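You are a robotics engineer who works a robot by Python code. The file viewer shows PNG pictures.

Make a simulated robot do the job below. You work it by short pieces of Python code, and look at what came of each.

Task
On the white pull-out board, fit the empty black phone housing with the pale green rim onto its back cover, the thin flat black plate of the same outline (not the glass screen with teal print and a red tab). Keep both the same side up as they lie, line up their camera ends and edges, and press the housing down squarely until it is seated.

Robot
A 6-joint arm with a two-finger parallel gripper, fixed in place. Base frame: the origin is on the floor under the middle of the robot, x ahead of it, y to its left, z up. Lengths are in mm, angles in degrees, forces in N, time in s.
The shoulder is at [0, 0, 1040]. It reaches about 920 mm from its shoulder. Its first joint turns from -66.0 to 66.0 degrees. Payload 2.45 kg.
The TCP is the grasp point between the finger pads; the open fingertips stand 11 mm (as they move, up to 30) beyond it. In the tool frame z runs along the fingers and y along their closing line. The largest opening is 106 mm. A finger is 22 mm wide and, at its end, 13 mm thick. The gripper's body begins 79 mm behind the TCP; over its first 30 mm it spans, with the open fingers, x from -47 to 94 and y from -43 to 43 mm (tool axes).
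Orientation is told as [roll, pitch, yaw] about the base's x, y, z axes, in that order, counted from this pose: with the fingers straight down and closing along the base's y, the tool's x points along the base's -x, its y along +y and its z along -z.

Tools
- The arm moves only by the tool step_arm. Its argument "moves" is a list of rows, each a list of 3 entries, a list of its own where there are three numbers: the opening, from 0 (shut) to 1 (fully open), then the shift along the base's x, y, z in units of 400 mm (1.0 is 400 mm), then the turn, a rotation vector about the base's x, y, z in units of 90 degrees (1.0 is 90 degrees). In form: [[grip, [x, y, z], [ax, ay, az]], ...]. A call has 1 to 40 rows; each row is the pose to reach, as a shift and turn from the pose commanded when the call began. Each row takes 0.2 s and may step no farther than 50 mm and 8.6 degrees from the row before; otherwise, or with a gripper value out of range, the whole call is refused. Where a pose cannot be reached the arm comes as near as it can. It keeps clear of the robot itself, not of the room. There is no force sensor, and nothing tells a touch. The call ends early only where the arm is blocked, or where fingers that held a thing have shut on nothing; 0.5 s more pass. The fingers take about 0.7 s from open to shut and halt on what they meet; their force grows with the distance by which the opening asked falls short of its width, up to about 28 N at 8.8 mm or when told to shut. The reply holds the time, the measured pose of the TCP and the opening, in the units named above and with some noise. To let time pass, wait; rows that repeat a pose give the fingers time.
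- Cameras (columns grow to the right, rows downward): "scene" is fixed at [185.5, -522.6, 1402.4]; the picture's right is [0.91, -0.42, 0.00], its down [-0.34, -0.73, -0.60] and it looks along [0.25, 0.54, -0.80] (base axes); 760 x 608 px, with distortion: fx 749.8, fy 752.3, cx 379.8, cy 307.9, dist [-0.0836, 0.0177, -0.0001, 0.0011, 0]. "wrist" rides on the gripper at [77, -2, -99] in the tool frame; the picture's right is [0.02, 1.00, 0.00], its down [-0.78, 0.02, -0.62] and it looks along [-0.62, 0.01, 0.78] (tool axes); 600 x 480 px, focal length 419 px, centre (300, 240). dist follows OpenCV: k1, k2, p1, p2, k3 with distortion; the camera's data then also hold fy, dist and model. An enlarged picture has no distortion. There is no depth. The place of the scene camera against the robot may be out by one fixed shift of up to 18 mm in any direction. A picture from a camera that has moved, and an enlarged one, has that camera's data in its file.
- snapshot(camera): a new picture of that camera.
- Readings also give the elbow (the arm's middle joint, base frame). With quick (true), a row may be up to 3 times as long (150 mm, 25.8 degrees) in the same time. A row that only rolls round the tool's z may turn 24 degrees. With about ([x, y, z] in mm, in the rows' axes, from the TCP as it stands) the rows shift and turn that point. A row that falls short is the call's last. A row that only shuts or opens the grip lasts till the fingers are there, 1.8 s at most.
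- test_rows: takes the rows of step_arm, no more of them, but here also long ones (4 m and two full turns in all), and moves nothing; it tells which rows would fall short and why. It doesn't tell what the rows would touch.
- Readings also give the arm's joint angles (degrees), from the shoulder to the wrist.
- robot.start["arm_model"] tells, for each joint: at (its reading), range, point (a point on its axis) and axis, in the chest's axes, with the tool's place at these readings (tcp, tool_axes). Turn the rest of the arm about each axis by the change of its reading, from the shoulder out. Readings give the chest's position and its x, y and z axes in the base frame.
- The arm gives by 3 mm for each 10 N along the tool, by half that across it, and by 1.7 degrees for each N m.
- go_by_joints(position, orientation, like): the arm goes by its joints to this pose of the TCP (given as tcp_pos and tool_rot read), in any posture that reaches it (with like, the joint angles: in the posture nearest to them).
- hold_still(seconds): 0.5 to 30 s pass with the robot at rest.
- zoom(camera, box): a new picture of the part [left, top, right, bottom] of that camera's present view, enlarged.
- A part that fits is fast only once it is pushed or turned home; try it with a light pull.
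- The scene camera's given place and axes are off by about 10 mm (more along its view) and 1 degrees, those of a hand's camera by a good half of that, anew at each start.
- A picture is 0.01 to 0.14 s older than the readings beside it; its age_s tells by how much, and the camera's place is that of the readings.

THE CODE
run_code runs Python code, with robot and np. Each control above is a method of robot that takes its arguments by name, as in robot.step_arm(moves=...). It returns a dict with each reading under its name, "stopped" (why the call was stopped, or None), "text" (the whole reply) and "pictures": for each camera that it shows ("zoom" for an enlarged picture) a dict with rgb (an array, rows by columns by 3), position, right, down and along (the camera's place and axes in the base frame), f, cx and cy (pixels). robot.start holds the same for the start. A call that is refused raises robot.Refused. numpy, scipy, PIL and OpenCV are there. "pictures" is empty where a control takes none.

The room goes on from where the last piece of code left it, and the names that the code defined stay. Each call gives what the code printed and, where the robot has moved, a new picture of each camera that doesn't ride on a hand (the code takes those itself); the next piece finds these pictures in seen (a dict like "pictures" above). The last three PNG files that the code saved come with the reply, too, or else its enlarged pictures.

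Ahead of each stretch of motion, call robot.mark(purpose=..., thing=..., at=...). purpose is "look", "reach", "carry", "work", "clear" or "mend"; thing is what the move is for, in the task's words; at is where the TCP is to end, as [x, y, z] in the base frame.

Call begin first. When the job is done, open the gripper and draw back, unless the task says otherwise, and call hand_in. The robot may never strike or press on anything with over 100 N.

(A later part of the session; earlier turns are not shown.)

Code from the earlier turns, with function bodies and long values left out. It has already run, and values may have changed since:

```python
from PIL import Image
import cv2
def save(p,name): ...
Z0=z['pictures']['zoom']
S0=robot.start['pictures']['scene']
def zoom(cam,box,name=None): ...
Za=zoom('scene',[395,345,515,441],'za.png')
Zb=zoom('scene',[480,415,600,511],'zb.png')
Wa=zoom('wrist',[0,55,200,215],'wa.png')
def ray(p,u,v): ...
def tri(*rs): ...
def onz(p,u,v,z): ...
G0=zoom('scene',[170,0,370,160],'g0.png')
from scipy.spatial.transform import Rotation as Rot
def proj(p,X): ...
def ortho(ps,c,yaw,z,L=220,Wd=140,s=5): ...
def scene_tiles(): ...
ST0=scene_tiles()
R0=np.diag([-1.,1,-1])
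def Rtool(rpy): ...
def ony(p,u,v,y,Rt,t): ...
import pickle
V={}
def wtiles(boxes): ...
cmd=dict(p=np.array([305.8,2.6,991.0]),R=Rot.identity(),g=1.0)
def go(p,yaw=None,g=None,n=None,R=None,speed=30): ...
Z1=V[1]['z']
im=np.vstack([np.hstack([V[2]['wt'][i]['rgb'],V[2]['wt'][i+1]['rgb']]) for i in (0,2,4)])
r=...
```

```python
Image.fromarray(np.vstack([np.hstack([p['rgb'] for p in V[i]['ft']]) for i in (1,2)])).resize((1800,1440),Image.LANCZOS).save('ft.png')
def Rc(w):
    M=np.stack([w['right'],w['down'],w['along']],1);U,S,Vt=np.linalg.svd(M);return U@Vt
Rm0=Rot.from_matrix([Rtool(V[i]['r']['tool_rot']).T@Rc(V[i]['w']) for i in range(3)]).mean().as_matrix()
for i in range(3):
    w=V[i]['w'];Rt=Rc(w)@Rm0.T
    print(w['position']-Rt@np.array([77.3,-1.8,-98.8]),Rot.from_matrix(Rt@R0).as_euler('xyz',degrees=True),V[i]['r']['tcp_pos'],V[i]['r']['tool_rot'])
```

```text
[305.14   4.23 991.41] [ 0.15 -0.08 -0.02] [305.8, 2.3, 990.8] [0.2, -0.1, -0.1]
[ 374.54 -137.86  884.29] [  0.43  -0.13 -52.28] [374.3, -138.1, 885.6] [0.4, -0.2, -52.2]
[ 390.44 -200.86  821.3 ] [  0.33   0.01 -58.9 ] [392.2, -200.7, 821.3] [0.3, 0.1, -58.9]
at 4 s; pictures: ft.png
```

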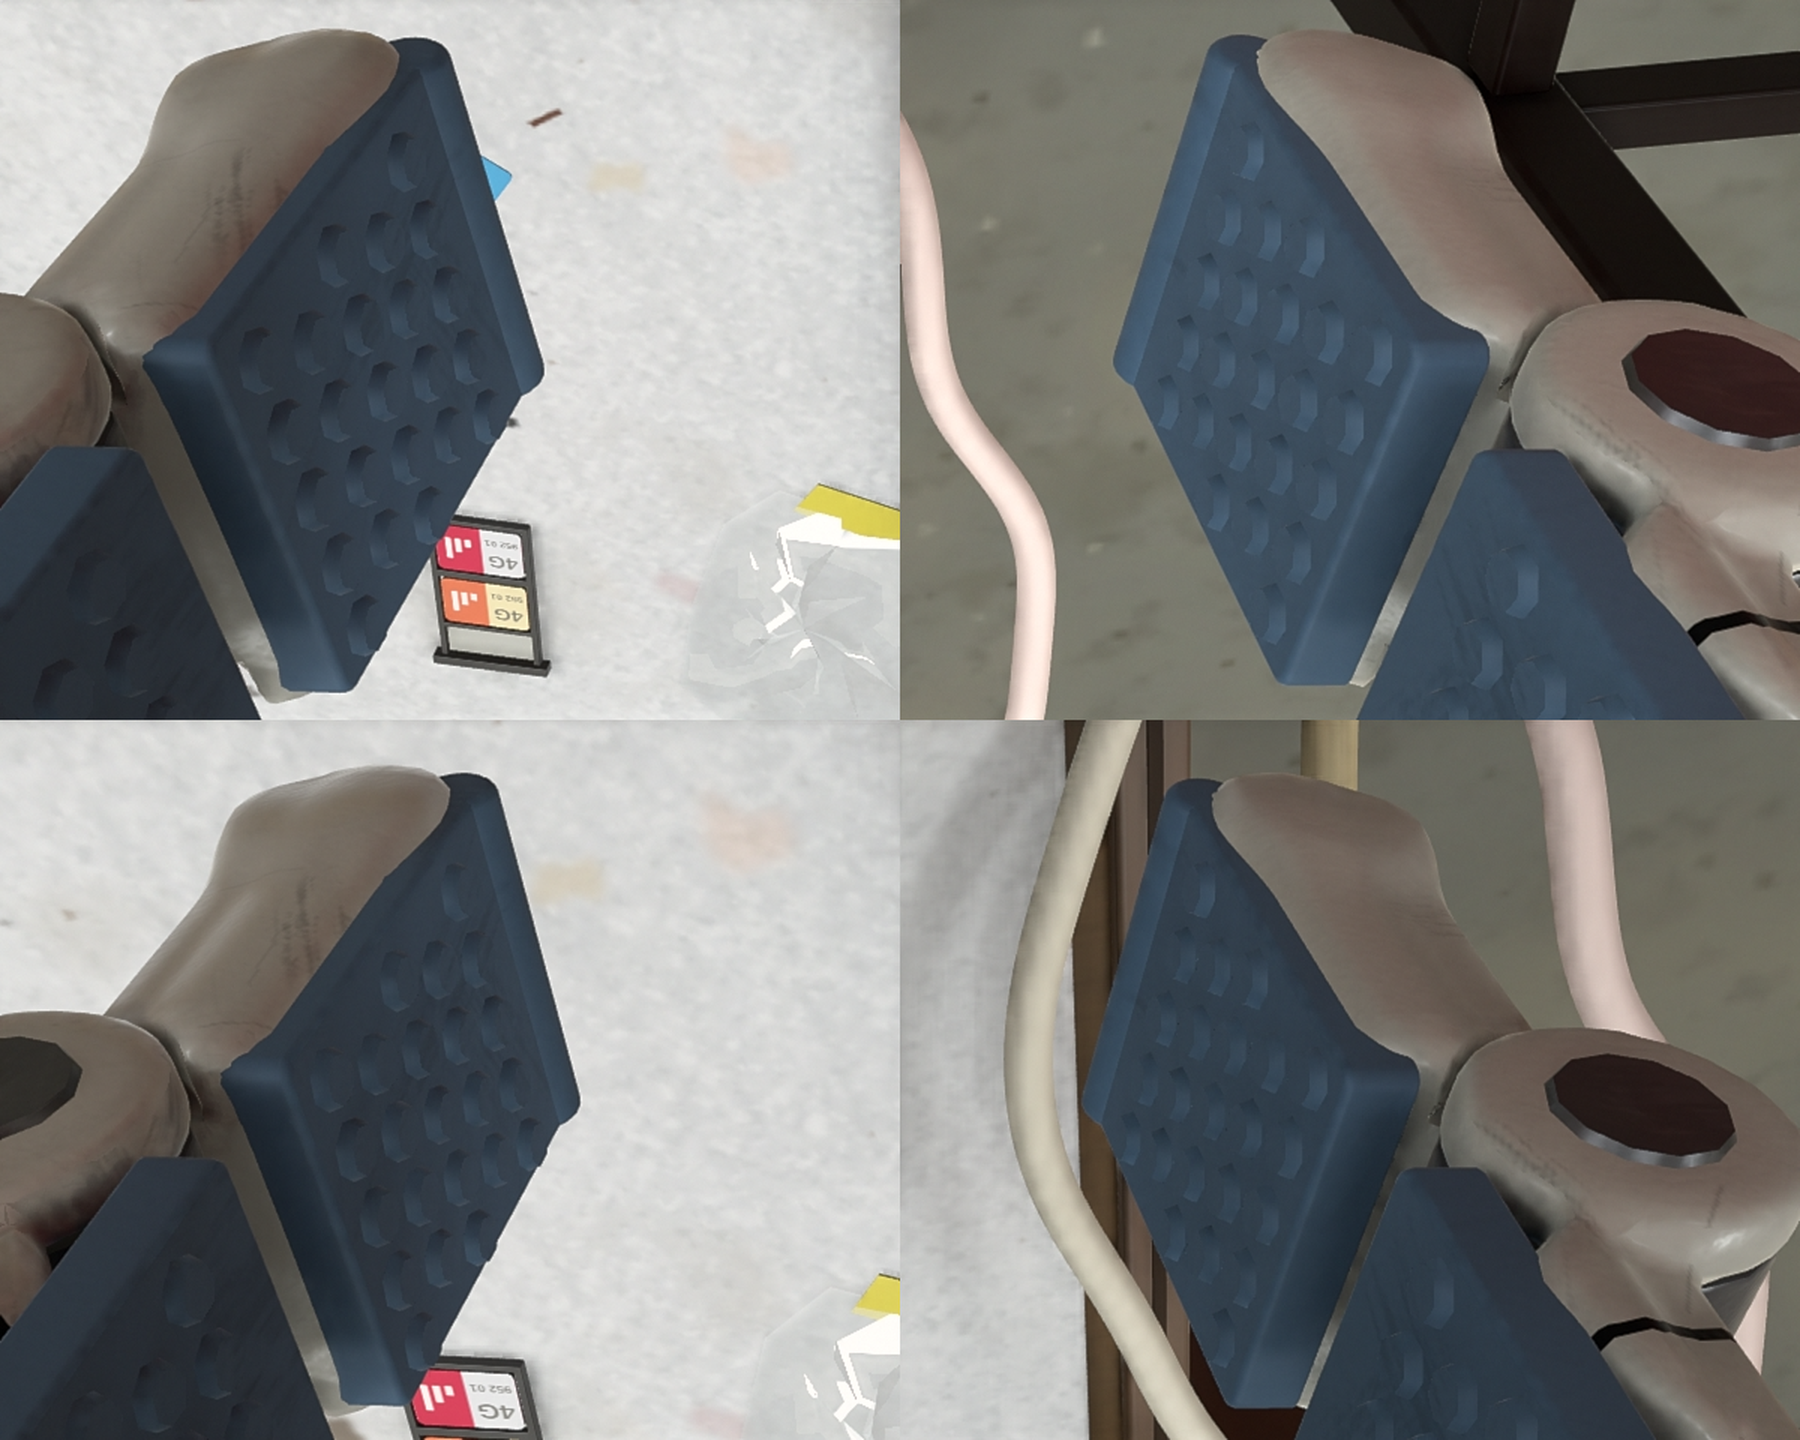

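```python
from scipy.optimize import least_squares
tm0=np.array([77.3,-1.8,-98.8])
CP={0:[305.9,2.8,991.2],1:[374,-138,885],2:[392,-200,822]}
def pose0(i):
    w=V[i]['w'];r=V[i]['r'];Ra=Rc(w)@Rm0.T;Rb=Rtool(r['tool_rot'])
    R=Rot.from_matrix([Ra,Rb]).mean().as_matrix()
    return R,(w['position']-Ra@tm0+np.array(r['tcp_pos'])+np.array(CP[i]))/3
def nrm(p,u,v):
    if 'dist' in p:
        K=np.array([[p['f'],0,p['cx']],[0,p['fy'],p['cy']],[0,0,1]])
        return cv2.undistortPoints(np.array([[[u,v]]],float),K,np.array(p['dist']))[0,0]
    return np.array([(u-p['cx'])/p['f'],(v-p['cy'])/p['f']])
t1=V[1]['wt'];t2=V[2]['wt']
WP={'hQR':[('s',Za,121,447),(0,Wa,175,91),(1,t1[0],195,146),(2,t2[0],221,161.5)],
'cQR':[('s',Za,414,134),(0,Wa,357,307),(1,t1[1],409,269),(2,t2[1],441,232)],
'dot':[('s',Za,357,343),(0,Wa,234,228),(1,t1[0],497,327),(2,t2[0],572,346)],
'wc':[('s',Zb,345,272),(1,t1[4],382,251),(2,t2[4],490,235)],
'ring':[('s',Zb,367,187),(0,Wa,47,380),(1,t1[4],477,239),(2,t2[5],94,214)],
'dash0':[('s',Zb,116,365),(1,t1[4],159.5,125),(2,t2[4],250.5,122)],
'dot2':[('s',Zb,196,39),(0,Wa,138,353),(1,t1[4],554,64),(2,t2[5],165,19)],
'scr':[('s',Zb,578,231),(1,t1[4],541,385),(2,t2[5],168,360)],
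'yel':[('s',Zb,186,498),(1,t1[4],84,205),(2,t2[4],182,213)],
'corner':[('s',Z0,48,5),(0,Wa,526,187),(1,V[1]['w'],346,32.5)],
}
WO={k:[(c,nrm(p,u,v),1.5/p['f']) for c,p,u,v in o] for k,o in WP.items()}
g1=V[1]['g'];g2=V[2]['g']
TP={'BL':[(0,G0,305,93),(1,g1,322,157),(2,g2,277,187)],'BR':[(0,G0,469,54),(1,g1,470,218),(2,g2,414,266)],
'TL':[(1,g1,319,42),(2,g2,282,94)],'TR':[(1,g1,475,104),(2,g2,426,174)],'LED':[(0,G0,347,7),(1,g1,365,122),(2,g2,319,168)],
'X':[(0,G0,435,248),(1,g1,347,342)]}
F1={'tn':((447,48),(1213,46)),'tf':((544,375),(1114,366)),'no':((521,395),(1136,386)),'bf':((350,691),(1281,683)),'bn':((212,350),(1414,345)),'p2':((135,450),(1478,453)),'p2o':((52,448),(1562,451))}
F2={'tn':((496,783),(1169,788)),'tf':((580,1106),(1083,1105)),'no':((559,1124),(1103,1124)),'bf':((407,1405),(1231,1406)),'bn':((286,1066),(1348,1070)),'p2':((225,1162),(1402,1170)),'p2o':((145,1158),(1480,1169))}
FO={}
for i,F,dy in ((1,F1,0),(2,F2,720)):
    for k,(a,b) in F.items():
        FO[(i,k)]=(nrm(V[i]['ft'][0],a[0]/1.5,(a[1]-dy)/1.5),nrm(V[i]['ft'][1],(b[0]-900)/1.5,(b[1]-dy)/1.5))
Rs0=Rc(S0);ts0=np.array(S0['position'])
def rv(a): return Rot.from_rotvec(a,degrees=True).as_matrix()
def pj(R,t,X):
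    d=(X-t)@R;return d[...,:2]/d[...,2:]
def bundle(views,tipprior=True):
    P0={i:pose0(i) for i in views}
    wk=list(WO);tk=list(TP);fk=list(FO)
    def cams(x):
        Rm=rv(x[3:6])@Rm0;tm=tm0+x[:3]
        C={'s':(rv(x[9:12])@Rs0,ts0+x[6:9])};T={}
        for j,i in enumerate(views):
            q=x[12+6*j:18+6*j];R=rv(q[3:])@P0[i][0];t=P0[i][1]+q[:3];T[i]=(R,t);C[i]=(R@Rm,t+R@tm)
        return Rm,tm,C,T
    n0=12+6*len(views)
    x=np.zeros(n0);Rm,tm,C,T=cams(x)
    def r_(c,n):
        d=C[c][0]@np.r_[n,1];return C[c][1],d/np.linalg.norm(d)
    X0=[tri(*[r_(c,n) for c,n,s in WO[k]])[0] for k in wk]+[[0,-40,-90]]*len(tk)+[[0,50,0]]*len(fk)
    x=np.r_[x,np.ravel(X0)]
    def unpack(x):
        X=x[n0:].reshape(-1,3)
        return dict(zip(wk,X)),dict(zip(tk,X[len(wk):])),dict(zip(fk,X[len(wk)+len(tk):]))
    def res(x):
        Rm,tm,C,T=cams(x);XW,XT,XF=unpack(x)
        r=[x[:3]/5,x[3:6]/0.6,x[6:9]/14,x[9:12]/1.0]
        for j in range(len(views)): r+=[x[12+6*j:15+6*j]/0.5,x[15+6*j:18+6*j]/0.08]
        for k in wk:
            for c,n,s in WO[k]: r.append((pj(*C[c],XW[k])-n)/s)
        for k in tk:
            for i,p,u,v in TP[k]: r.append((pj(*C['s'],T[i][0]@XT[k]+T[i][1])-nrm(p,u,v))*p['f']/1.5)
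        r.append(np.array([XT['BL'][0]+XT['BR'][0],XT['BL'][1]-XT['BR'][1],XT['BL'][2]-XT['BR'][2],XT['TL'][0]+XT['TR'][0],XT['TL'][1]-XT['TR'][1],XT['TL'][2]-XT['TR'][2],XT['TL'][0]-XT['BL'][0],XT['X'][0]])/np.array([2,.3,.3,2,.3,.3,.3,.5]))
        for k in fk:
            a,b=FO[k];r+=[(pj(Rm,tm,XF[k]*[1,-1,1])-a)*1571/2.5,(pj(Rm,tm,XF[k])-b)*1571/2.5]
        for i in set(k[0] for k in fk):
            f=lambda n:XF[(i,n)]
            r.append(np.array([f('tn')[0]+f('tf')[0],f('bn')[0]+f('bf')[0],f('tn')[2]-f('tf')[2],f('tn')[1]-f('tf')[1],(f('tn')[1]+f('tf')[1])/2-V[i]['r']['opening']/2])/np.array([1.5,1.5,1,.5,.7]))
        if tipprior: r.append(np.array([((XF[(1,'tn')][2]+XF[(1,'tf')][2])/2-10.5)/1.0]))
        return np.concatenate(r)
    s=least_squares(res,x,loss='soft_l1',f_scale=2)
    cov=np.linalg.inv(s.jac.T@s.jac);sd=np.sqrt(np.diag(cov))
    print('cost',s.cost,len(s.fun)-len(x));print('mount',s.x[:6],sd[:6]);print('scene',s.x[6:12],sd[6:12]);print(s.x[12:n0].reshape(-1,6));print('sd pt',sd[n0:n0+3])
    return cams(s.x)+unpack(s.x)
Rm,tm,C,T,XW,XT,XF=bundle([0,1,2],False)
for D in (XW,XT,XF):
    for k,v in D.items(): print(k,v)
```

```text
cost 9.410004558144902 84
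mount [-2.86  4.32 -1.42  0.05 -0.58  0.19] [0.99 0.39 4.85 0.12 0.22 0.11]
scene [ -3.18   1.64 -10.87  -0.14  -0.28   1.76] [2.15 3.37 6.61 0.37 0.21 0.21]
[[ 0.19  0.04  0.12 -0.01 -0.03 -0.01]
 [-0.26  0.16 -0.26  0.03  0.04  0.01]
 [ 0.07 -0.2   0.15 -0.02 -0.01  0.  ]]
sd pt [0.58 0.87 5.09]
hQR [ 360.49 -202.79  721.86]
cQR [ 430.66 -167.98  720.98]
dot [ 403.92 -200.09  720.79]
wc [ 449.27 -291.66  722.03]
ring [ 459.49 -280.41  722.02]
dash0 [ 408.9  -291.3   721.98]
dot2 [ 448.33 -246.21  720.96]
scr [ 486.55 -300.    722.13]
yel [ 408.75 -313.92  720.08]
corner [ 389.88 -107.07  717.72]
BL [ 17.02 -39.22 -91.17]
BR [-16.99 -39.25 -91.18]
TL [  17.02  -39.49 -123.29]
TR [ -17.12  -39.51 -123.27]
LED [   6.57  -40.22 -107.33]
X [ -0.04 -59.73 -64.41]
(1, 'tn') [10.75 52.87  8.3 ]
(1, 'tf') [-10.9   52.89   8.22]
(1, 'no') [-10.67  53.48   6.05]
(1, 'bf') [-10.73  54.17 -17.58]
(1, 'bn') [ 10.75  53.91 -17.67]
(1, 'p2') [ 11.71  53.18 -25.94]
(1, 'p2o') [ 10.27  57.98 -24.1 ]
(2, 'tn') [10.8  48.78 12.83]
(2, 'tf') [-10.86  48.83  12.72]
(2, 'no') [-10.48  49.34  10.4 ]
(2, 'bf') [-10.87  50.22 -12.93]
(2, 'bn') [ 10.89  49.88 -13.26]
(2, 'p2') [  9.14  51.15 -18.24]
(2, 'p2o') [  9.47  54.46 -18.48]
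at 4 s; pictures: none, as the robot has not moved
```

```python
Rm,tm,C,T,XW,XT,XF=bundle([0,1,2],True)
print(XW['cQR'],XW['hQR'],XW['yel'],XF[(1,'tn')],XF[(2,'tn')])
def cal(p,c):
    R,t=C[c] if not isinstance(c,tuple) else c
    q=dict(p);q.update(position=t,right=R[:,0],down=R[:,1],along=R[:,2]);return q
zc=(XW['cQR'][2]+XW['dot'][2]+XW['dot2'][2])/3
a=ortho([cal(p,'s') for p in [Z0]+ST0],(436,-246),-70,zc,L=200,Wd=130,s=7)
b=ortho([cal(p,2) for p in [V[2]['z']]+V[2]['wt']],(436,-246),-70,zc,L=200,Wd=130,s=7)
Image.fromarray(a).save('oa.png');Image.fromarray(b).save('ob.png');print(zc)
```

```text
cost 9.509112873299049 85
mount [-2.82  4.31  0.63  0.05 -0.58  0.19] [0.98 0.39 1.41 0.12 0.22 0.1 ]
scene [ -3.12   1.69 -12.68  -0.14  -0.27   1.76] [2.15 3.38 5.21 0.37 0.2  0.21]
[[ 0.19  0.05  0.12 -0.01 -0.03 -0.01]
 [-0.26  0.16 -0.26  0.03  0.04  0.01]
 [ 0.07 -0.21  0.15 -0.02 -0.01  0.  ]]
sd pt [0.58 0.87 2.01]
[ 430.66 -167.95  718.91] [ 360.49 -202.76  719.8 ] [ 408.76 -313.91  718.  ] [10.73 52.92 10.45] [10.82 48.8  14.92]
718.8370612617327
at 4 s; pictures: oa.png, ob.png
```

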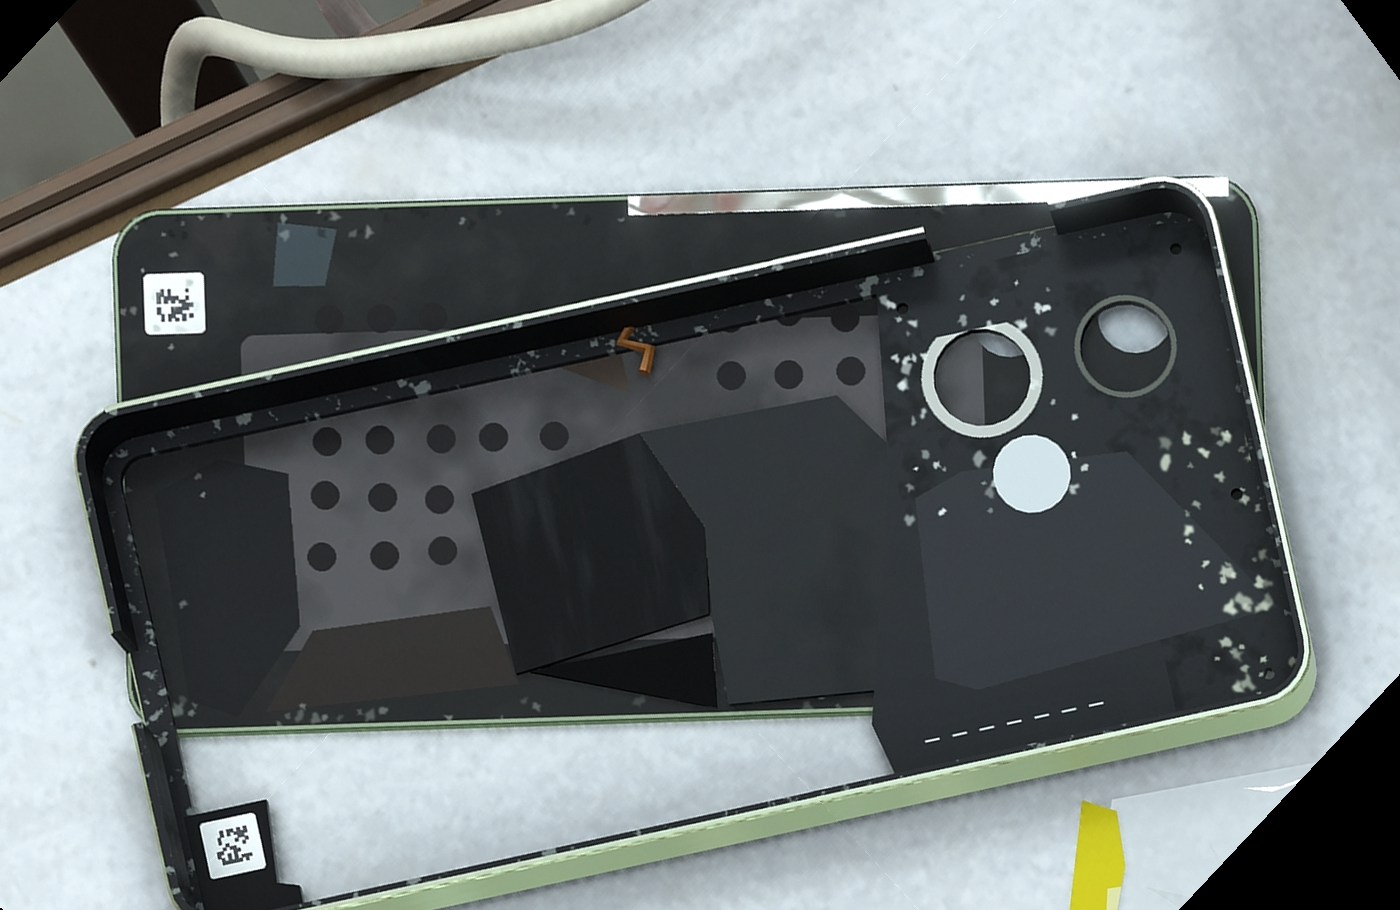

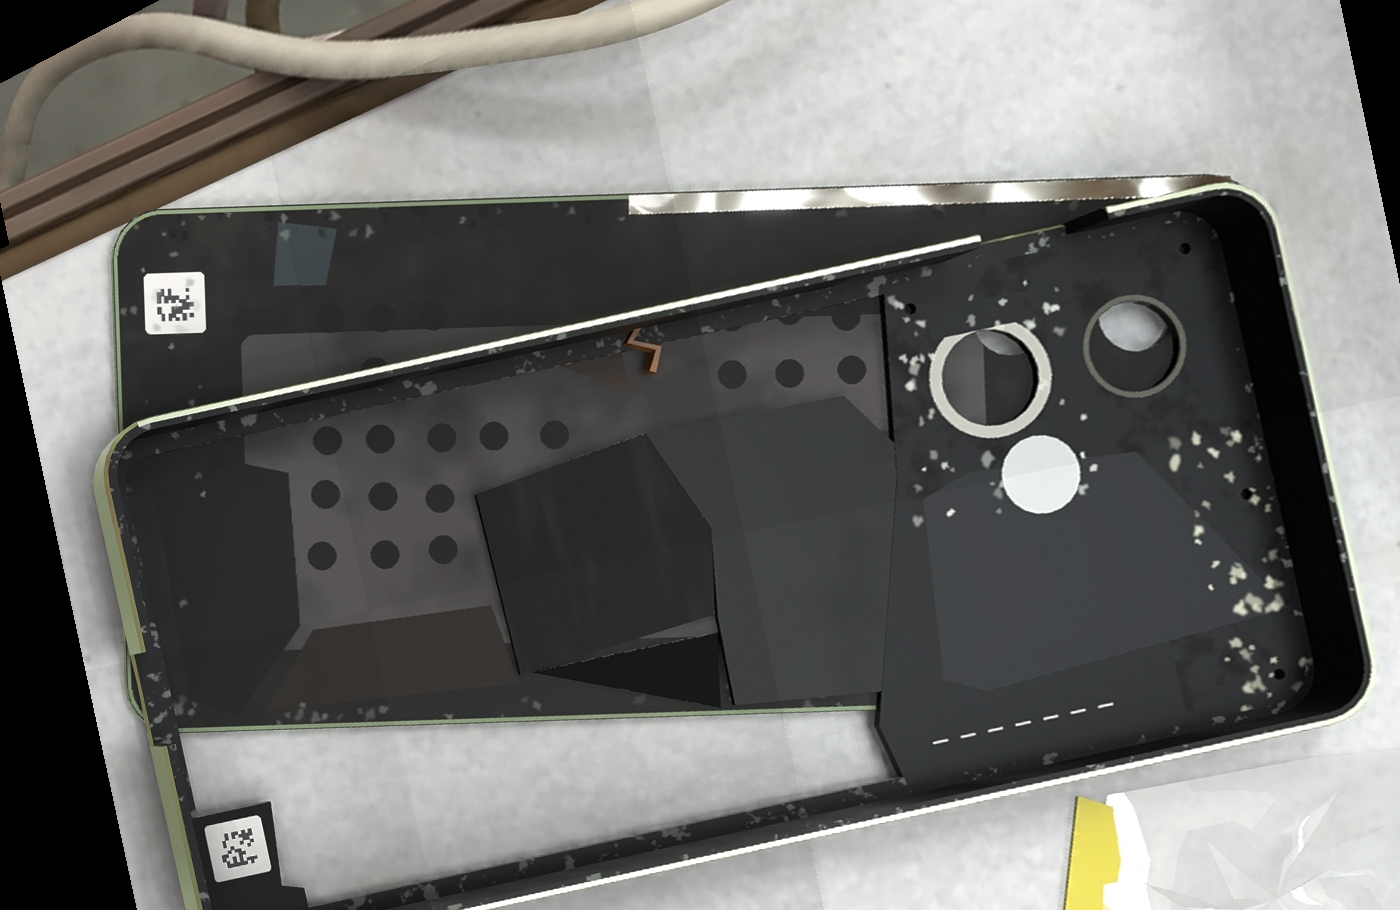

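```python
def o2w(c,yaw,z,u,v,L=200,Wd=130,s=7):
    a=np.radians(yaw);ex=np.array([np.cos(a),np.sin(a),0]);ey=np.array([-np.sin(a),np.cos(a),0])
    return np.array([c[0],c[1],z])+ex*(u-L*s/2)/s-ey*(v-Wd*s/2)/s
def rr(c,X):
    o=C[c][1];d=X-o;return o,d/np.linalg.norm(d)
for a_,b_ in [((923,227),(979,235)),((1048,204),(1106,208)),((112,634),(147,653)),((472,493),(477,495))]:
    print(tri(rr('s',o2w((436,-246),-70,zc,*a_)),rr(2,o2w((436,-246),-70,zc,*b_))))
zt=zc+7.3
a=ortho([cal(p,'s') for p in [Z0]+ST0],(420,-251),-58,zt,L=200,Wd=110,s=7)
b=ortho([cal(p,2) for p in [V[2]['z']]+V[2]['wt']],(420,-251),-58,zt,L=200,Wd=110,s=7)
Image.fromarray(a).save('oa.png');Image.fromarray(b).save('ob.png')
```

```text
(array([ 474.38, -267.6 ,  726.31]), [np.float64(0.1474575682353883), np.float64(0.1474575682353248)])
(array([ 483.8 , -282.92,  726.03]), [np.float64(0.3368288837219733), np.float64(0.33682888372188013)])
(array([ 381.19, -179.69,  726.34]), [np.float64(0.18918809235000386), np.float64(0.18918809235015616)])
(array([ 419.44, -217.65,  719.73]), [np.float64(0.0017381157325481206), np.float64(0.0017381157324516232)])
at 4 s; pictures: oa.png, ob.png
```

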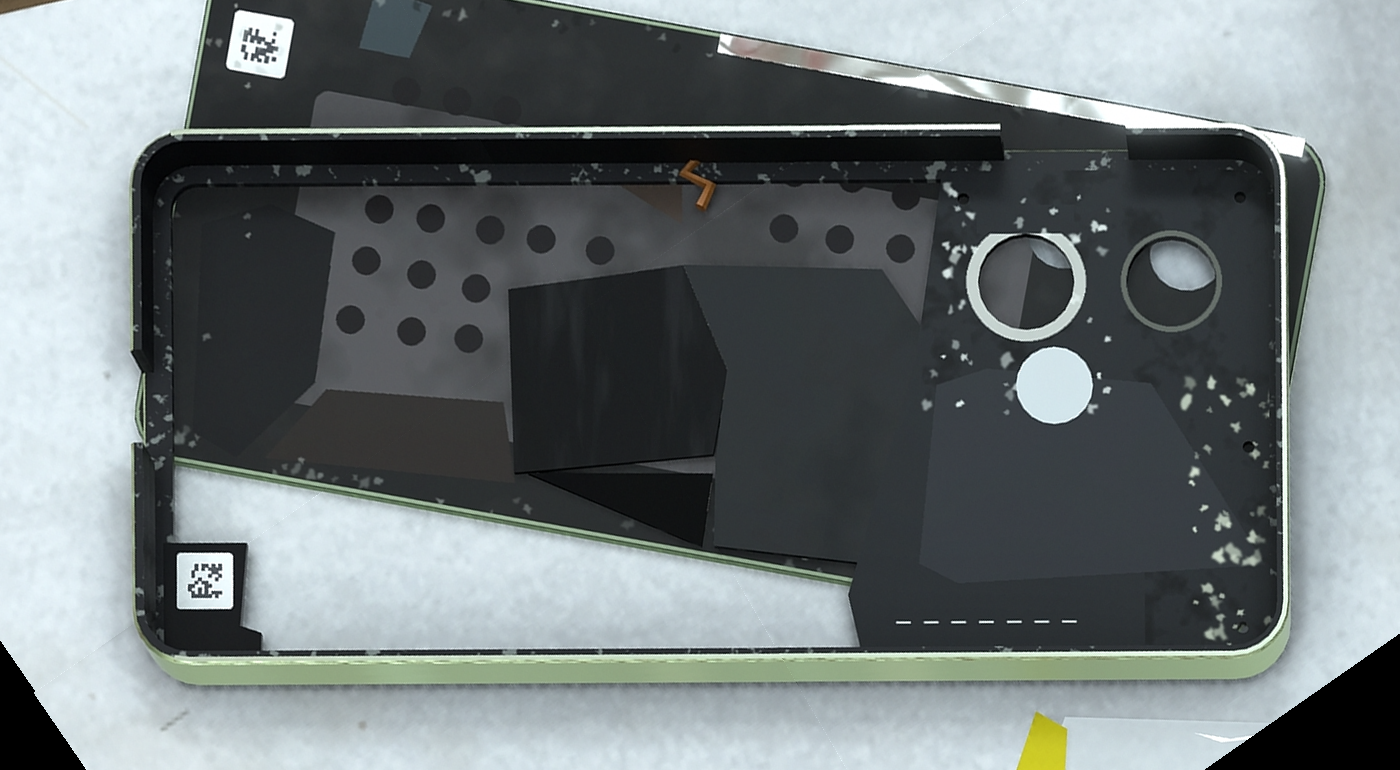

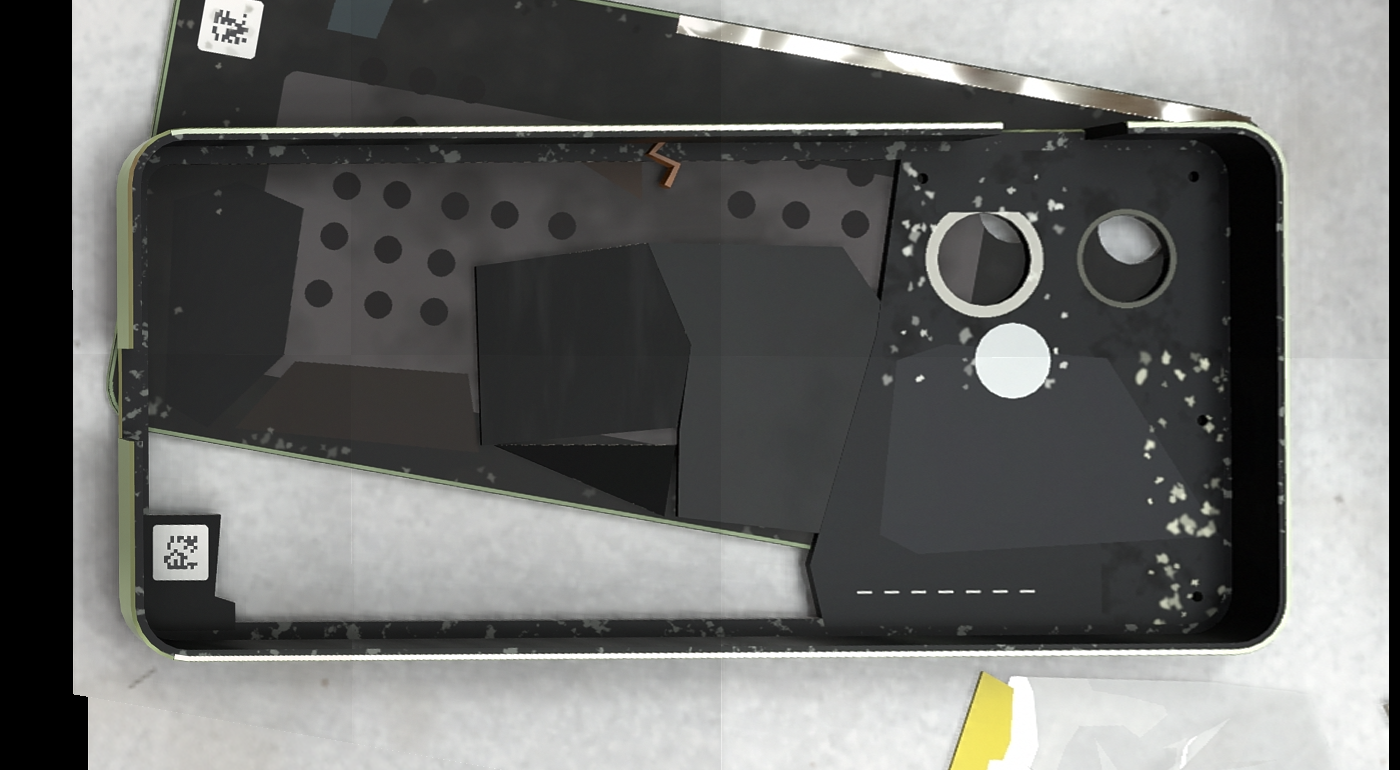

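```python
cmd['R']=Rot.from_euler('xyz',[0.3,0.0,-59],degrees=True)
robot.mark(purpose='reach',thing='phone housing',at=[419.9,-252.4,762])
r=go([419.9,-252.4,762],-57.6,g=84/106)
def grab(i,r):
    V[i]=dict(r={k:v for k,v in r.items() if k!='pictures'},w=robot.snapshot(camera='wrist')['pictures']['wrist']);CP[i]=cmd['p'].copy()
    save(V[i]['w'],f'w{i}.png')
grab(3,r)
```

```text
time: 5.4
tcp_pos: [419.2, -252.8, 761.4]
tool_rot: [0.1, 0.0, -57.3]
opening: 85.2
joint angles: [31.0, 51.2, 0.0, 149.4, 0.0, 90.1, 26.4]
elbow: [209.9, -125.3, 1235.4]
joints allow a turn about the tool's z of: [140.0, -190.0]
chest position: [0.2, -0.1, 1040.2]
chest axes: [[1.0, 0.0, 0.0], [0.0, 1.0, 0.0], [0.0, 0.0, 1.0]] None
at 5 s; pictures: scene, w3.png
```

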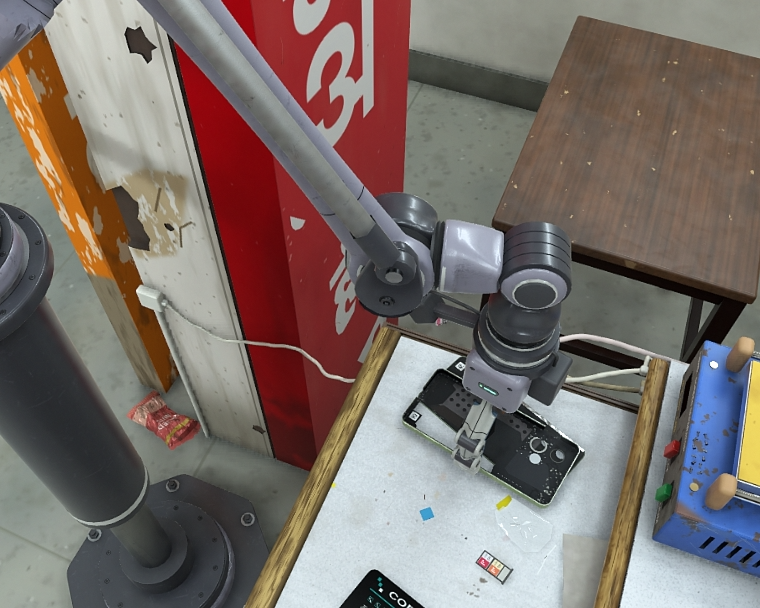

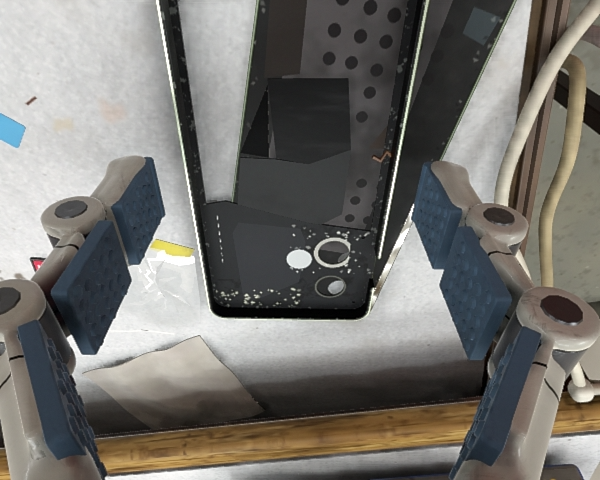

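```python
V[3]['ft']=wtiles([[60,145,220,273],[380,150,540,278]])
V[3]['wt']=wtiles([[195,170,395,330],[260,0,460,160]])
V[3]['g']=zoom('scene',[400,335,600,495],'g3.png')
Image.fromarray(np.hstack([p['rgb'] for p in V[3]['ft']])).resize((1800,720),Image.LANCZOS).save('ft.png')
Image.fromarray(np.hstack([p['rgb'] for p in V[3]['wt']])).save('wt.png')
```

```text
at 5 s; pictures: g3.png, ft.png, wt.png
```

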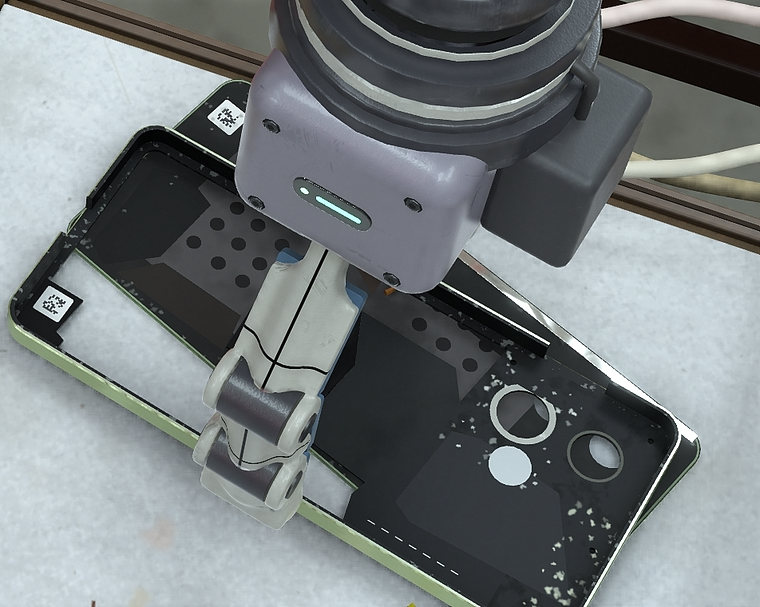

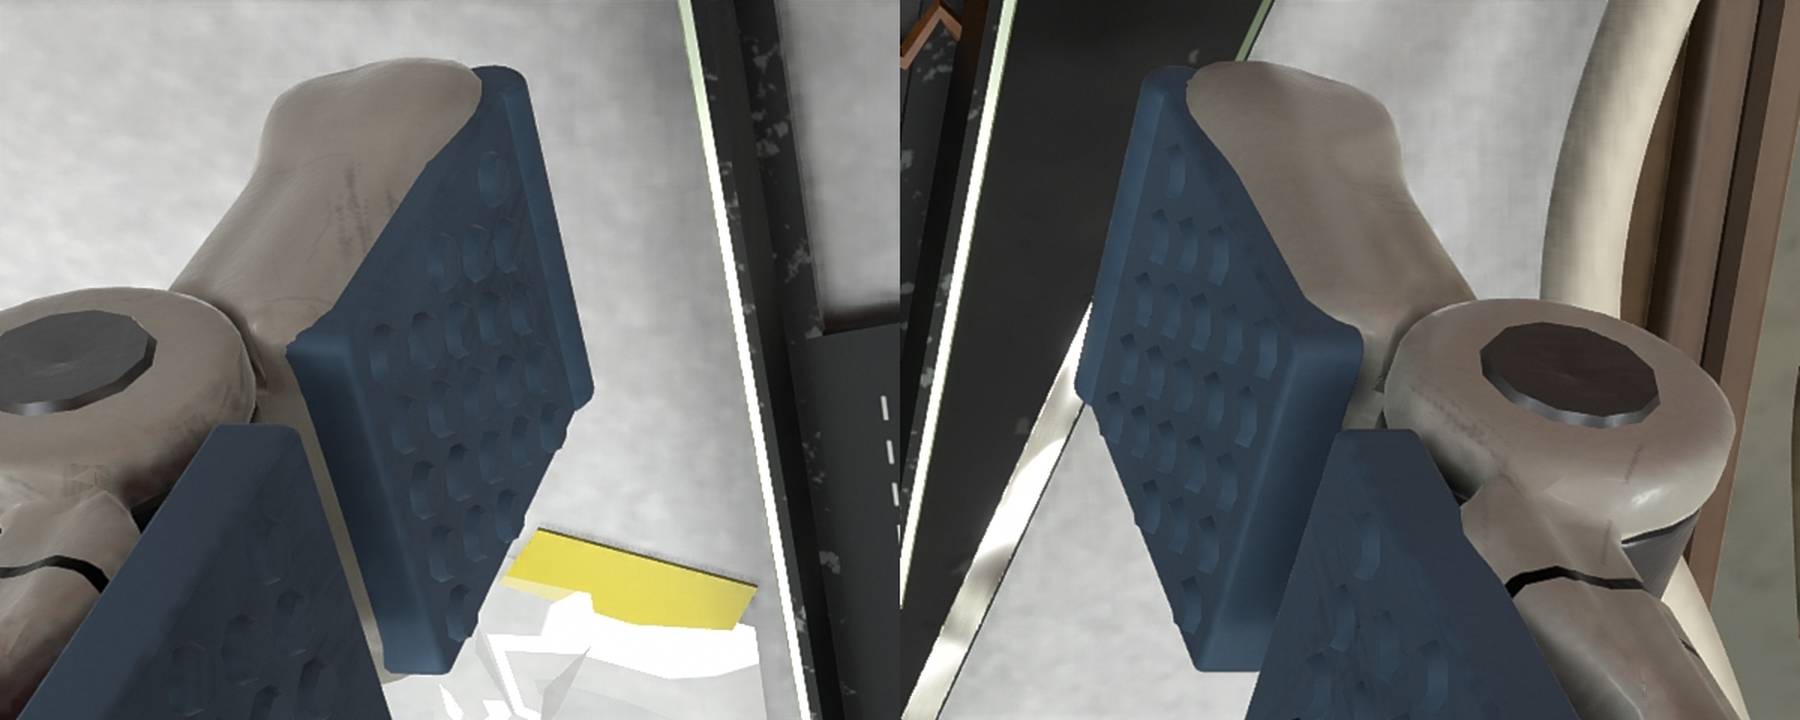

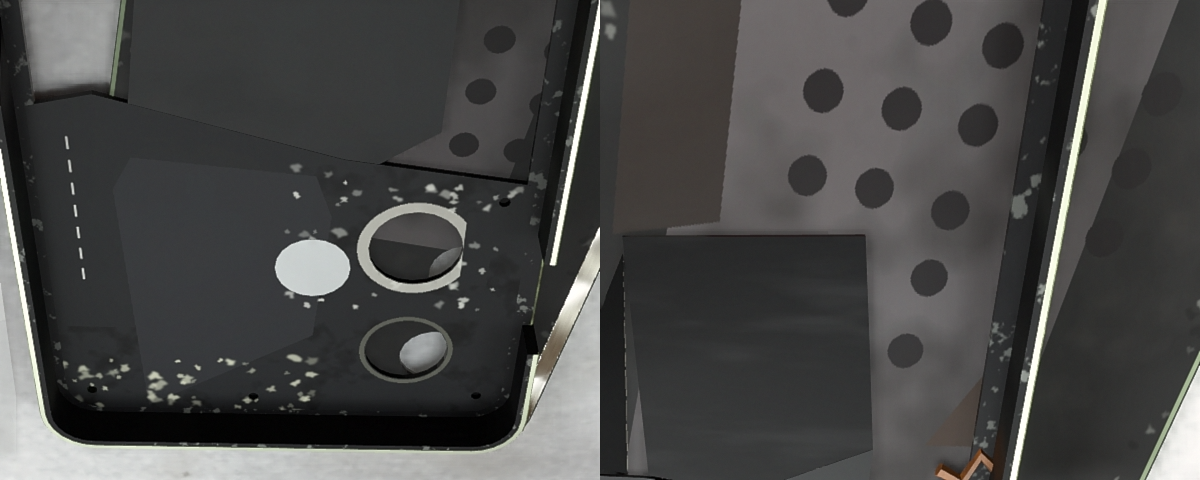

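```python
t3=V[3]['wt'];g3=V[3]['g']
def addw(k,c,p,u,v): WO.setdefault(k,[]).append((c,nrm(p,u,v),1.5/p['f']))
addw('wc',3,t3[0],312.5,267);addw('dash0',3,t3[0],66.5,143);addw('dot2',3,t3[0],499.5,39.5);addw('scr',3,t3[0],476,395.5);addw('yel',3,V[3]['ft'][0],757/1.5,586/1.5)
addw('dot3',3,t3[1],207,175);addw('dot3',2,t2[2],547,98);addw('dot3',1,t1[0],467,440);addw('dot3','s',Za,438,409)
addw('dot4',3,t3[1],403,45);addw('dot4',2,t2[1],200,441);addw('dot4',1,t1[1],191,417.5);addw('dot4','s',Za,464,314.5)
addw('foil',3,t3[1],265,235);addw('foil',2,t2[3],108,144);addw('foil','s',Za,492,395)
for k,uv in dict(TL=(271,126),TR=(413,205),BL=(256,203),BR=(392,279.5),LED=(304,190)).items(): TP[k].append((3,g3,*uv))
F3={'tn':((525,77),(1145,77)),'tf':((594,391),(1075,386)),'no':((576,410),(1091,405)),'bf':((447,672),(1199,670)),'bn':((352,336),(1297,342)),'p2':((296,429),(1340,432)),'p2o':((215,426),(1417,431))}
for k,(a,b) in F3.items(): FO[(3,k)]=(nrm(V[3]['ft'][0],a[0]/1.5,a[1]/1.5),nrm(V[3]['ft'][1],(b[0]-900)/1.5,b[1]/1.5))
Cold=C;XWold=XW
Rm,tm,C,T,XW,XT,XF=bundle([0,1,2,3],True)
for k,v in XW.items(): print(k,v,v-XWold.get(k,v))
for k,v in XF.items():
    if k[1] in('tn','tf','bf'):print(k,v)
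print(T[3][1],Rot.from_matrix(T[3][0]@R0).as_euler('xyz',degrees=True))
```

```text
cost 136.4353181972511 130
mount [-2.33  4.09  0.51 -0.02 -0.69  0.14] [0.68 0.3  1.37 0.1  0.16 0.08]
scene [ -1.72  -0.12 -12.04   0.05  -0.19   1.87] [1.83 3.11 4.   0.31 0.16 0.18]
[[ 0.29 -0.09  0.25 -0.03 -0.01 -0.02]
 [-0.31  0.17 -0.33  0.04  0.04  0.03]
 [ 0.03 -0.09  0.24  0.02 -0.06  0.03]
 [-0.01  0.02 -0.15 -0.05  0.01 -0.03]]
sd pt [0.46 0.61 1.63]
hQR [ 360.47 -202.03  721.29] [-0.01  0.73  1.49]
cQR [ 430.19 -167.28  720.75] [-0.47  0.67  1.84]
dot [ 403.69 -199.29  720.34] [-0.23  0.77  1.61]
wc [ 449.21 -290.74  721.16] [-0.07  0.91  1.2 ]
ring [ 459.35 -279.49  721.2 ] [-0.15  0.91  1.27]
dash0 [ 408.94 -290.44  721.09] [0.03 0.84 1.19]
dot2 [ 448.08 -245.38  720.29] [-0.27  0.81  1.41]
scr [ 486.42 -299.07  721.27] [-0.15  0.93  1.23]
yel [ 408.86 -313.03  719.04] [0.1  0.88 1.05]
corner [ 389.41 -106.46  717.83] [-0.46  0.58  2.17]
dot3 [ 410.52 -215.34  720.29] [0. 0. 0.]
dot4 [ 422.05 -200.9   720.98] [0. 0. 0.]
foil [ 419.24 -216.75  721.  ] [0. 0. 0.]
(1, 'tn') [10.87 53.04 10.46]
(1, 'tf') [-10.88  53.07  10.37]
(1, 'bf') [-11.18  54.69 -15.02]
(2, 'tn') [10.94 48.91 14.96]
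(2, 'tf') [-10.81  48.98  14.84]
(2, 'bf') [-11.35  50.71 -10.29]
(3, 'tn') [10.84 42.67 20.16]
(3, 'tf') [-10.68  42.72  20.11]
(3, 'bf') [-8.88 43.19 -7.55]
[ 419.8  -252.6   761.05] [  0.02  -0.03 -57.41]
at 5 s; pictures: none, as the robot has not moved
```

```python
WO['dot4'][0]=(3,nrm(t3[1],378,125),1.5/t3[1]['f'])
Rm,tm,C,T,XW,XT,XF=bundle([0,1,2,3],True)
for k,v in XW.items(): print(k,v,v-XWold.get(k,v))
for k,v in XF.items():
    if k[1] in('tn','tf','bf'):print(k,v)
print(T[3][1],Rot.from_matrix(T[3][0]@R0).as_euler('xyz',degrees=True))
pts=np.array([(XF[(i,'tn')]+XF[(i,'tf')])[1:]/2 for i in (1,2,3)])
s=least_squares(lambda q:np.r_[np.hypot(pts[:,0]-q[0],pts[:,1]-q[1])-q[2],(q[1]+q[2]-pts[0,1]-19)*0.1],[13,-20,50]);q=s.x;print(q,s.fun)
ext=lambda op:q[1]+np.sqrt(q[2]**2-(op/2-q[0])**2)+0.5
print([ext(o) for o in (106,85,76,74,62,0)])
```

```text
cost 11.814393214625863 130
mount [-2.39  4.14  0.46 -0.   -0.65  0.15] [0.68 0.3  1.37 0.09 0.16 0.08]
scene [ -2.29   1.65 -10.86  -0.16  -0.19   1.79] [1.79 3.07 3.94 0.31 0.16 0.17]
[[ 0.24 -0.02  0.14 -0.02 -0.03 -0.01]
 [-0.3   0.19 -0.26  0.04  0.04  0.03]
 [ 0.09 -0.17  0.17 -0.02 -0.05  0.03]
 [-0.03  0.   -0.04 -0.    0.03 -0.04]]
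sd pt [0.46 0.61 1.62]
hQR [ 360.51 -202.43  720.35] [0.03 0.33 0.55]
cQR [ 430.61 -167.61  719.5 ] [-0.05  0.34  0.59]
dot [ 403.92 -199.72  719.27] [0.   0.34 0.55]
wc [ 449.5  -291.35  720.35] [0.21 0.3  0.4 ]
ring [ 459.67 -280.1   720.35] [0.16 0.3  0.41]
dash0 [ 409.07 -291.02  720.34] [0.16 0.26 0.44]
dot2 [ 448.44 -245.88  719.34] [0.1  0.31 0.46]
scr [ 486.82 -299.7   720.46] [0.25 0.29 0.42]
yel [ 408.96 -313.65  718.34] [0.2  0.26 0.35]
corner [ 389.75 -106.73  716.45] [-0.12  0.31  0.79]
dot3 [ 410.72 -215.68  719.33] [0. 0. 0.]
dot4 [ 422.48 -201.82  719.42] [0. 0. 0.]
foil [ 419.54 -217.09  719.89] [0. 0. 0.]
(1, 'tn') [10.88 53.04 10.47]
(1, 'tf') [-10.87  53.07  10.38]
(1, 'bf') [-11.09  54.63 -15.1 ]
(2, 'tn') [10.95 48.92 14.97]
(2, 'tf') [-10.8   48.98  14.86]
(2, 'bf') [-11.26  50.66 -10.38]
(3, 'tn') [10.85 42.69 20.19]
(3, 'tf') [-10.66  42.73  20.14]
(3, 'bf') [-8.85 43.18 -7.57]
[ 419.78 -252.62  761.16] [  0.04   0.02 -57.42]
[ 13.29 -21.49  50.98] [ 0.01 -0.02  0.01  0.01]
[np.float64(10.981933233634301), np.float64(20.794517666182788), np.float64(23.603934649345472), np.float64(24.143648780334193), np.float64(26.818043206196332), np.float64(28.232290475296647)]
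at 5 s; pictures: none, as the robot has not moved
```

```python
robot.mark(purpose='reach',thing='phone housing',at=[420.1,-252.1,746])
p=np.array([420.1,-252.1,746.0]);d=(p-cmd['p'])/400
rows=[[cmd['g'],(d*s).tolist(),[0,0,-0.1*s/90]] for s in (0.2,0.6,0.9,1.0)]+[[g/106,d.tolist(),[0,0,-0.1/90]] for g in (78,72,66)]
r=robot.step_arm(moves=rows);print(r['text'],r['stopped'])
cmd.update(p=p,g=66/106,R=Rot.from_euler('z',-57.7,degrees=True))
grab(4,r)
V[4]['g']=zoom('scene',[390,345,600,513],'g4.png')
```

```text
time: 7.5
tcp_pos: [418.6, -250.5, 746.2]
tool_rot: [0.0, -0.2, -57.9]
opening: 76.4
joint angles: [30.8, 53.5, 0.0, 151.4, -0.1, 90.0, 27.1]
elbow: [215.3, -128.8, 1223.6]
joints allow a turn about the tool's z of: [140.0, -200.0]
chest position: [0.2, -0.1, 1040.2]
chest axes: [[1.0, 0.0, 0.0], [0.0, 1.0, 0.0], [0.0, 0.0, 1.0]] None
at 8 s; pictures: scene, w4.png, g4.png
```

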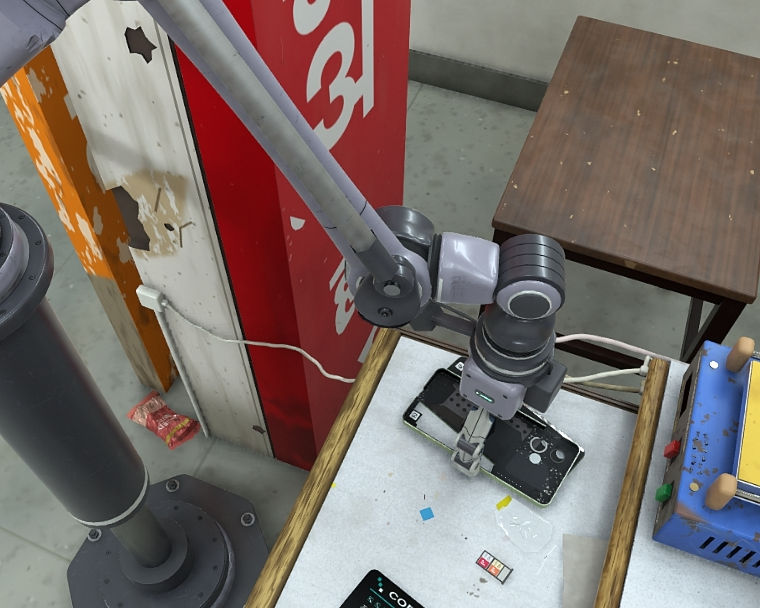

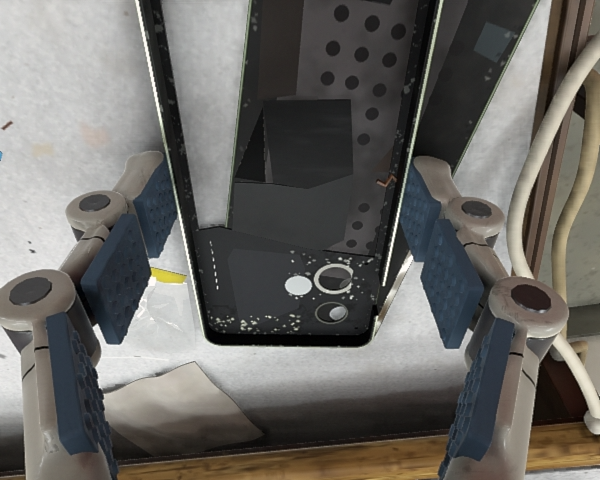

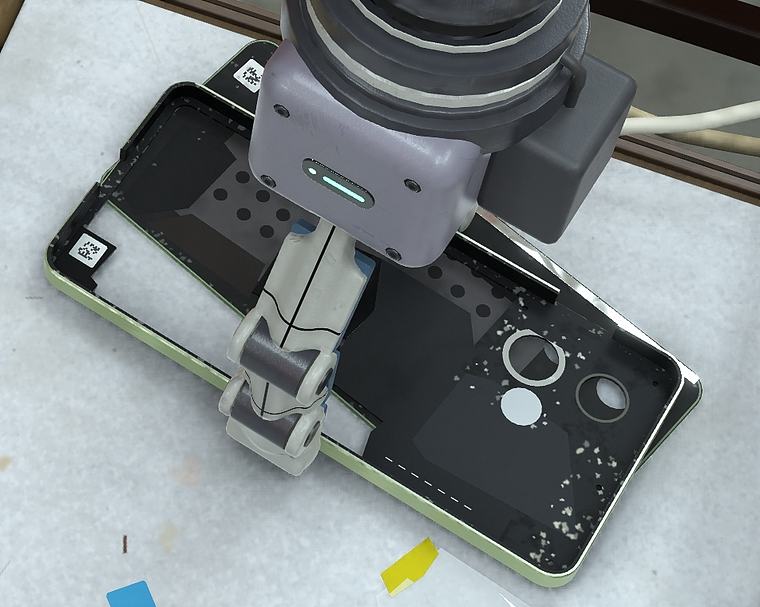

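```python
def sample(ps,X):
    # picture in which the patch lies most centrally
    best=None
    for p in ps:
        q=proj(p,X).astype(np.float32);h,w=p['rgb'].shape[:2]
        m=min(q[...,0].min(),q[...,1].min(),w-q[...,0].max(),h-q[...,1].max())
        if best is None or m>best[0]: best=(m,p,q)
    m,p,q=best
    if m<0: return None,None
    return cv2.remap(cv2.cvtColor(np.ascontiguousarray(p['rgb']),cv2.COLOR_RGB2GRAY),q[...,0]-.5,q[...,1]-.5,cv2.INTER_CUBIC).astype(np.float32),p
def grid(X,h,s=10):
    n=int(h*s);u,v=np.meshgrid(np.arange(-n,n+1)/s,np.arange(-n,n+1)/s);return X+np.stack([u,v,0*u],-1)
def match(ref,cur,X,M=lambda X:X,h=3,srch=2.5):
    a,_=sample(ref,grid(X,h));b,p=sample(cur,M(grid(X,h+srch)))
    if a is None or b is None: return None
    c=cv2.matchTemplate(b,a,cv2.TM_CCOEFF_NORMED);j,i=np.unravel_index(c.argmax(),c.shape)
    if min(i,j)==0 or max(i,j)==c.shape[0]-1: return None
    sub=lambda l,m,r:0.5*(l-r)/(l-2*m+r)
    d=np.array([i+sub(*c[j,i-1:i+2]),j+sub(*c[j-1:j+2,i])])/10-srch
    uv=proj(p,M(X+np.r_[d,0]))
    return d,c.max(),nrm(p,*uv)
REF=[cal(p,'s') for p in ST0]
ZC=719.35;ZH=720.37;ZT=726.8
def fromortho(c,yaw,z,u,v,znew,**k):
    n=pj(*Cold['s'],o2w(c,yaw,z,u,v,**k));d=C['s'][0]@np.r_[n,1];o=C['s'][1];return o+d*(znew-o[2])/d[2]
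HF={n:fromortho((420,-251),-58,zt,u,v,ZH,Wd=110) for n,(u,v) in dict(qr=(205,581),wc=(1085,400),ring=(985,310),ring2=(1130,300),dash=(905,622),sp1=(1230,545),sp2=(1200,390),sp3=(955,355),sp4=(950,200),sp5=(1215,610)).items()}
CF={n:fromortho((436,-246),-70,zc,u,v,ZC) for n,(u,v) in dict(qr=(174,303),blue=(280,282),d1=(321,557),d2=(384,556),d3=(442,551),d4=(325,495),d5=(382,497),d6=(439,499),d7=(493,437),d8=(554,436),d9=(731,375),d10=(788,374),d11=(380,440),tape=(630,205),br=(312,632)).items()}
BF={'yel':onz(cal(Zb,'s'),186,498,718.4),'yel2':onz(cal(Zb,'s'),102,564,718.4),'red':onz(cal(Z0,'s'),124,541,718.4)}
V[4]['st']=scene_tiles();cur=[cal(p,'s') for p in V[4]['st']]
for D in (HF,CF):
    for k,X in D.items():
        m=match(REF,cur,X)
        if m and m[1]>0.7: print(k,m[0],round(float(m[1]),2))
    print()
def wrist_tiles(): return wtiles([[x,y,x+200,y+160] for y in (0,100,200) for x in (110,230,350)])
V[4]['wt']=wrist_tiles()
```

```text
qr [0.71 0.66] 0.97
wc [0.14 0.11] 1.0
ring [0.21 0.01] 1.0
ring2 [ 0.13 -0.03] 0.99
dash [0.12 0.41] 0.98
sp1 [-0.06  0.15] 0.99
sp2 [0.06 0.06] 0.99
sp3 [0.25 0.15] 0.97
sp4 [0.33 0.02] 0.98
sp5 [-0.08  0.2 ] 1.0

qr [-0.    0.06] 0.9
d1 [0.03 0.02] 0.99
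d2 [0.04 0.03] 0.99
d3 [0.05 0.03] 0.99
d4 [0.03 0.03] 0.99
d5 [-0.01  0.01] 0.86
d6 [0.04 0.04] 0.99
d9 [ 0.08 -0.01] 0.94
d10 [0.1  0.09] 0.99
br [0.04 0.02] 0.99
at 8 s; pictures: 075_zoom.png, 076_zoom.png, 077_zoom.png
```

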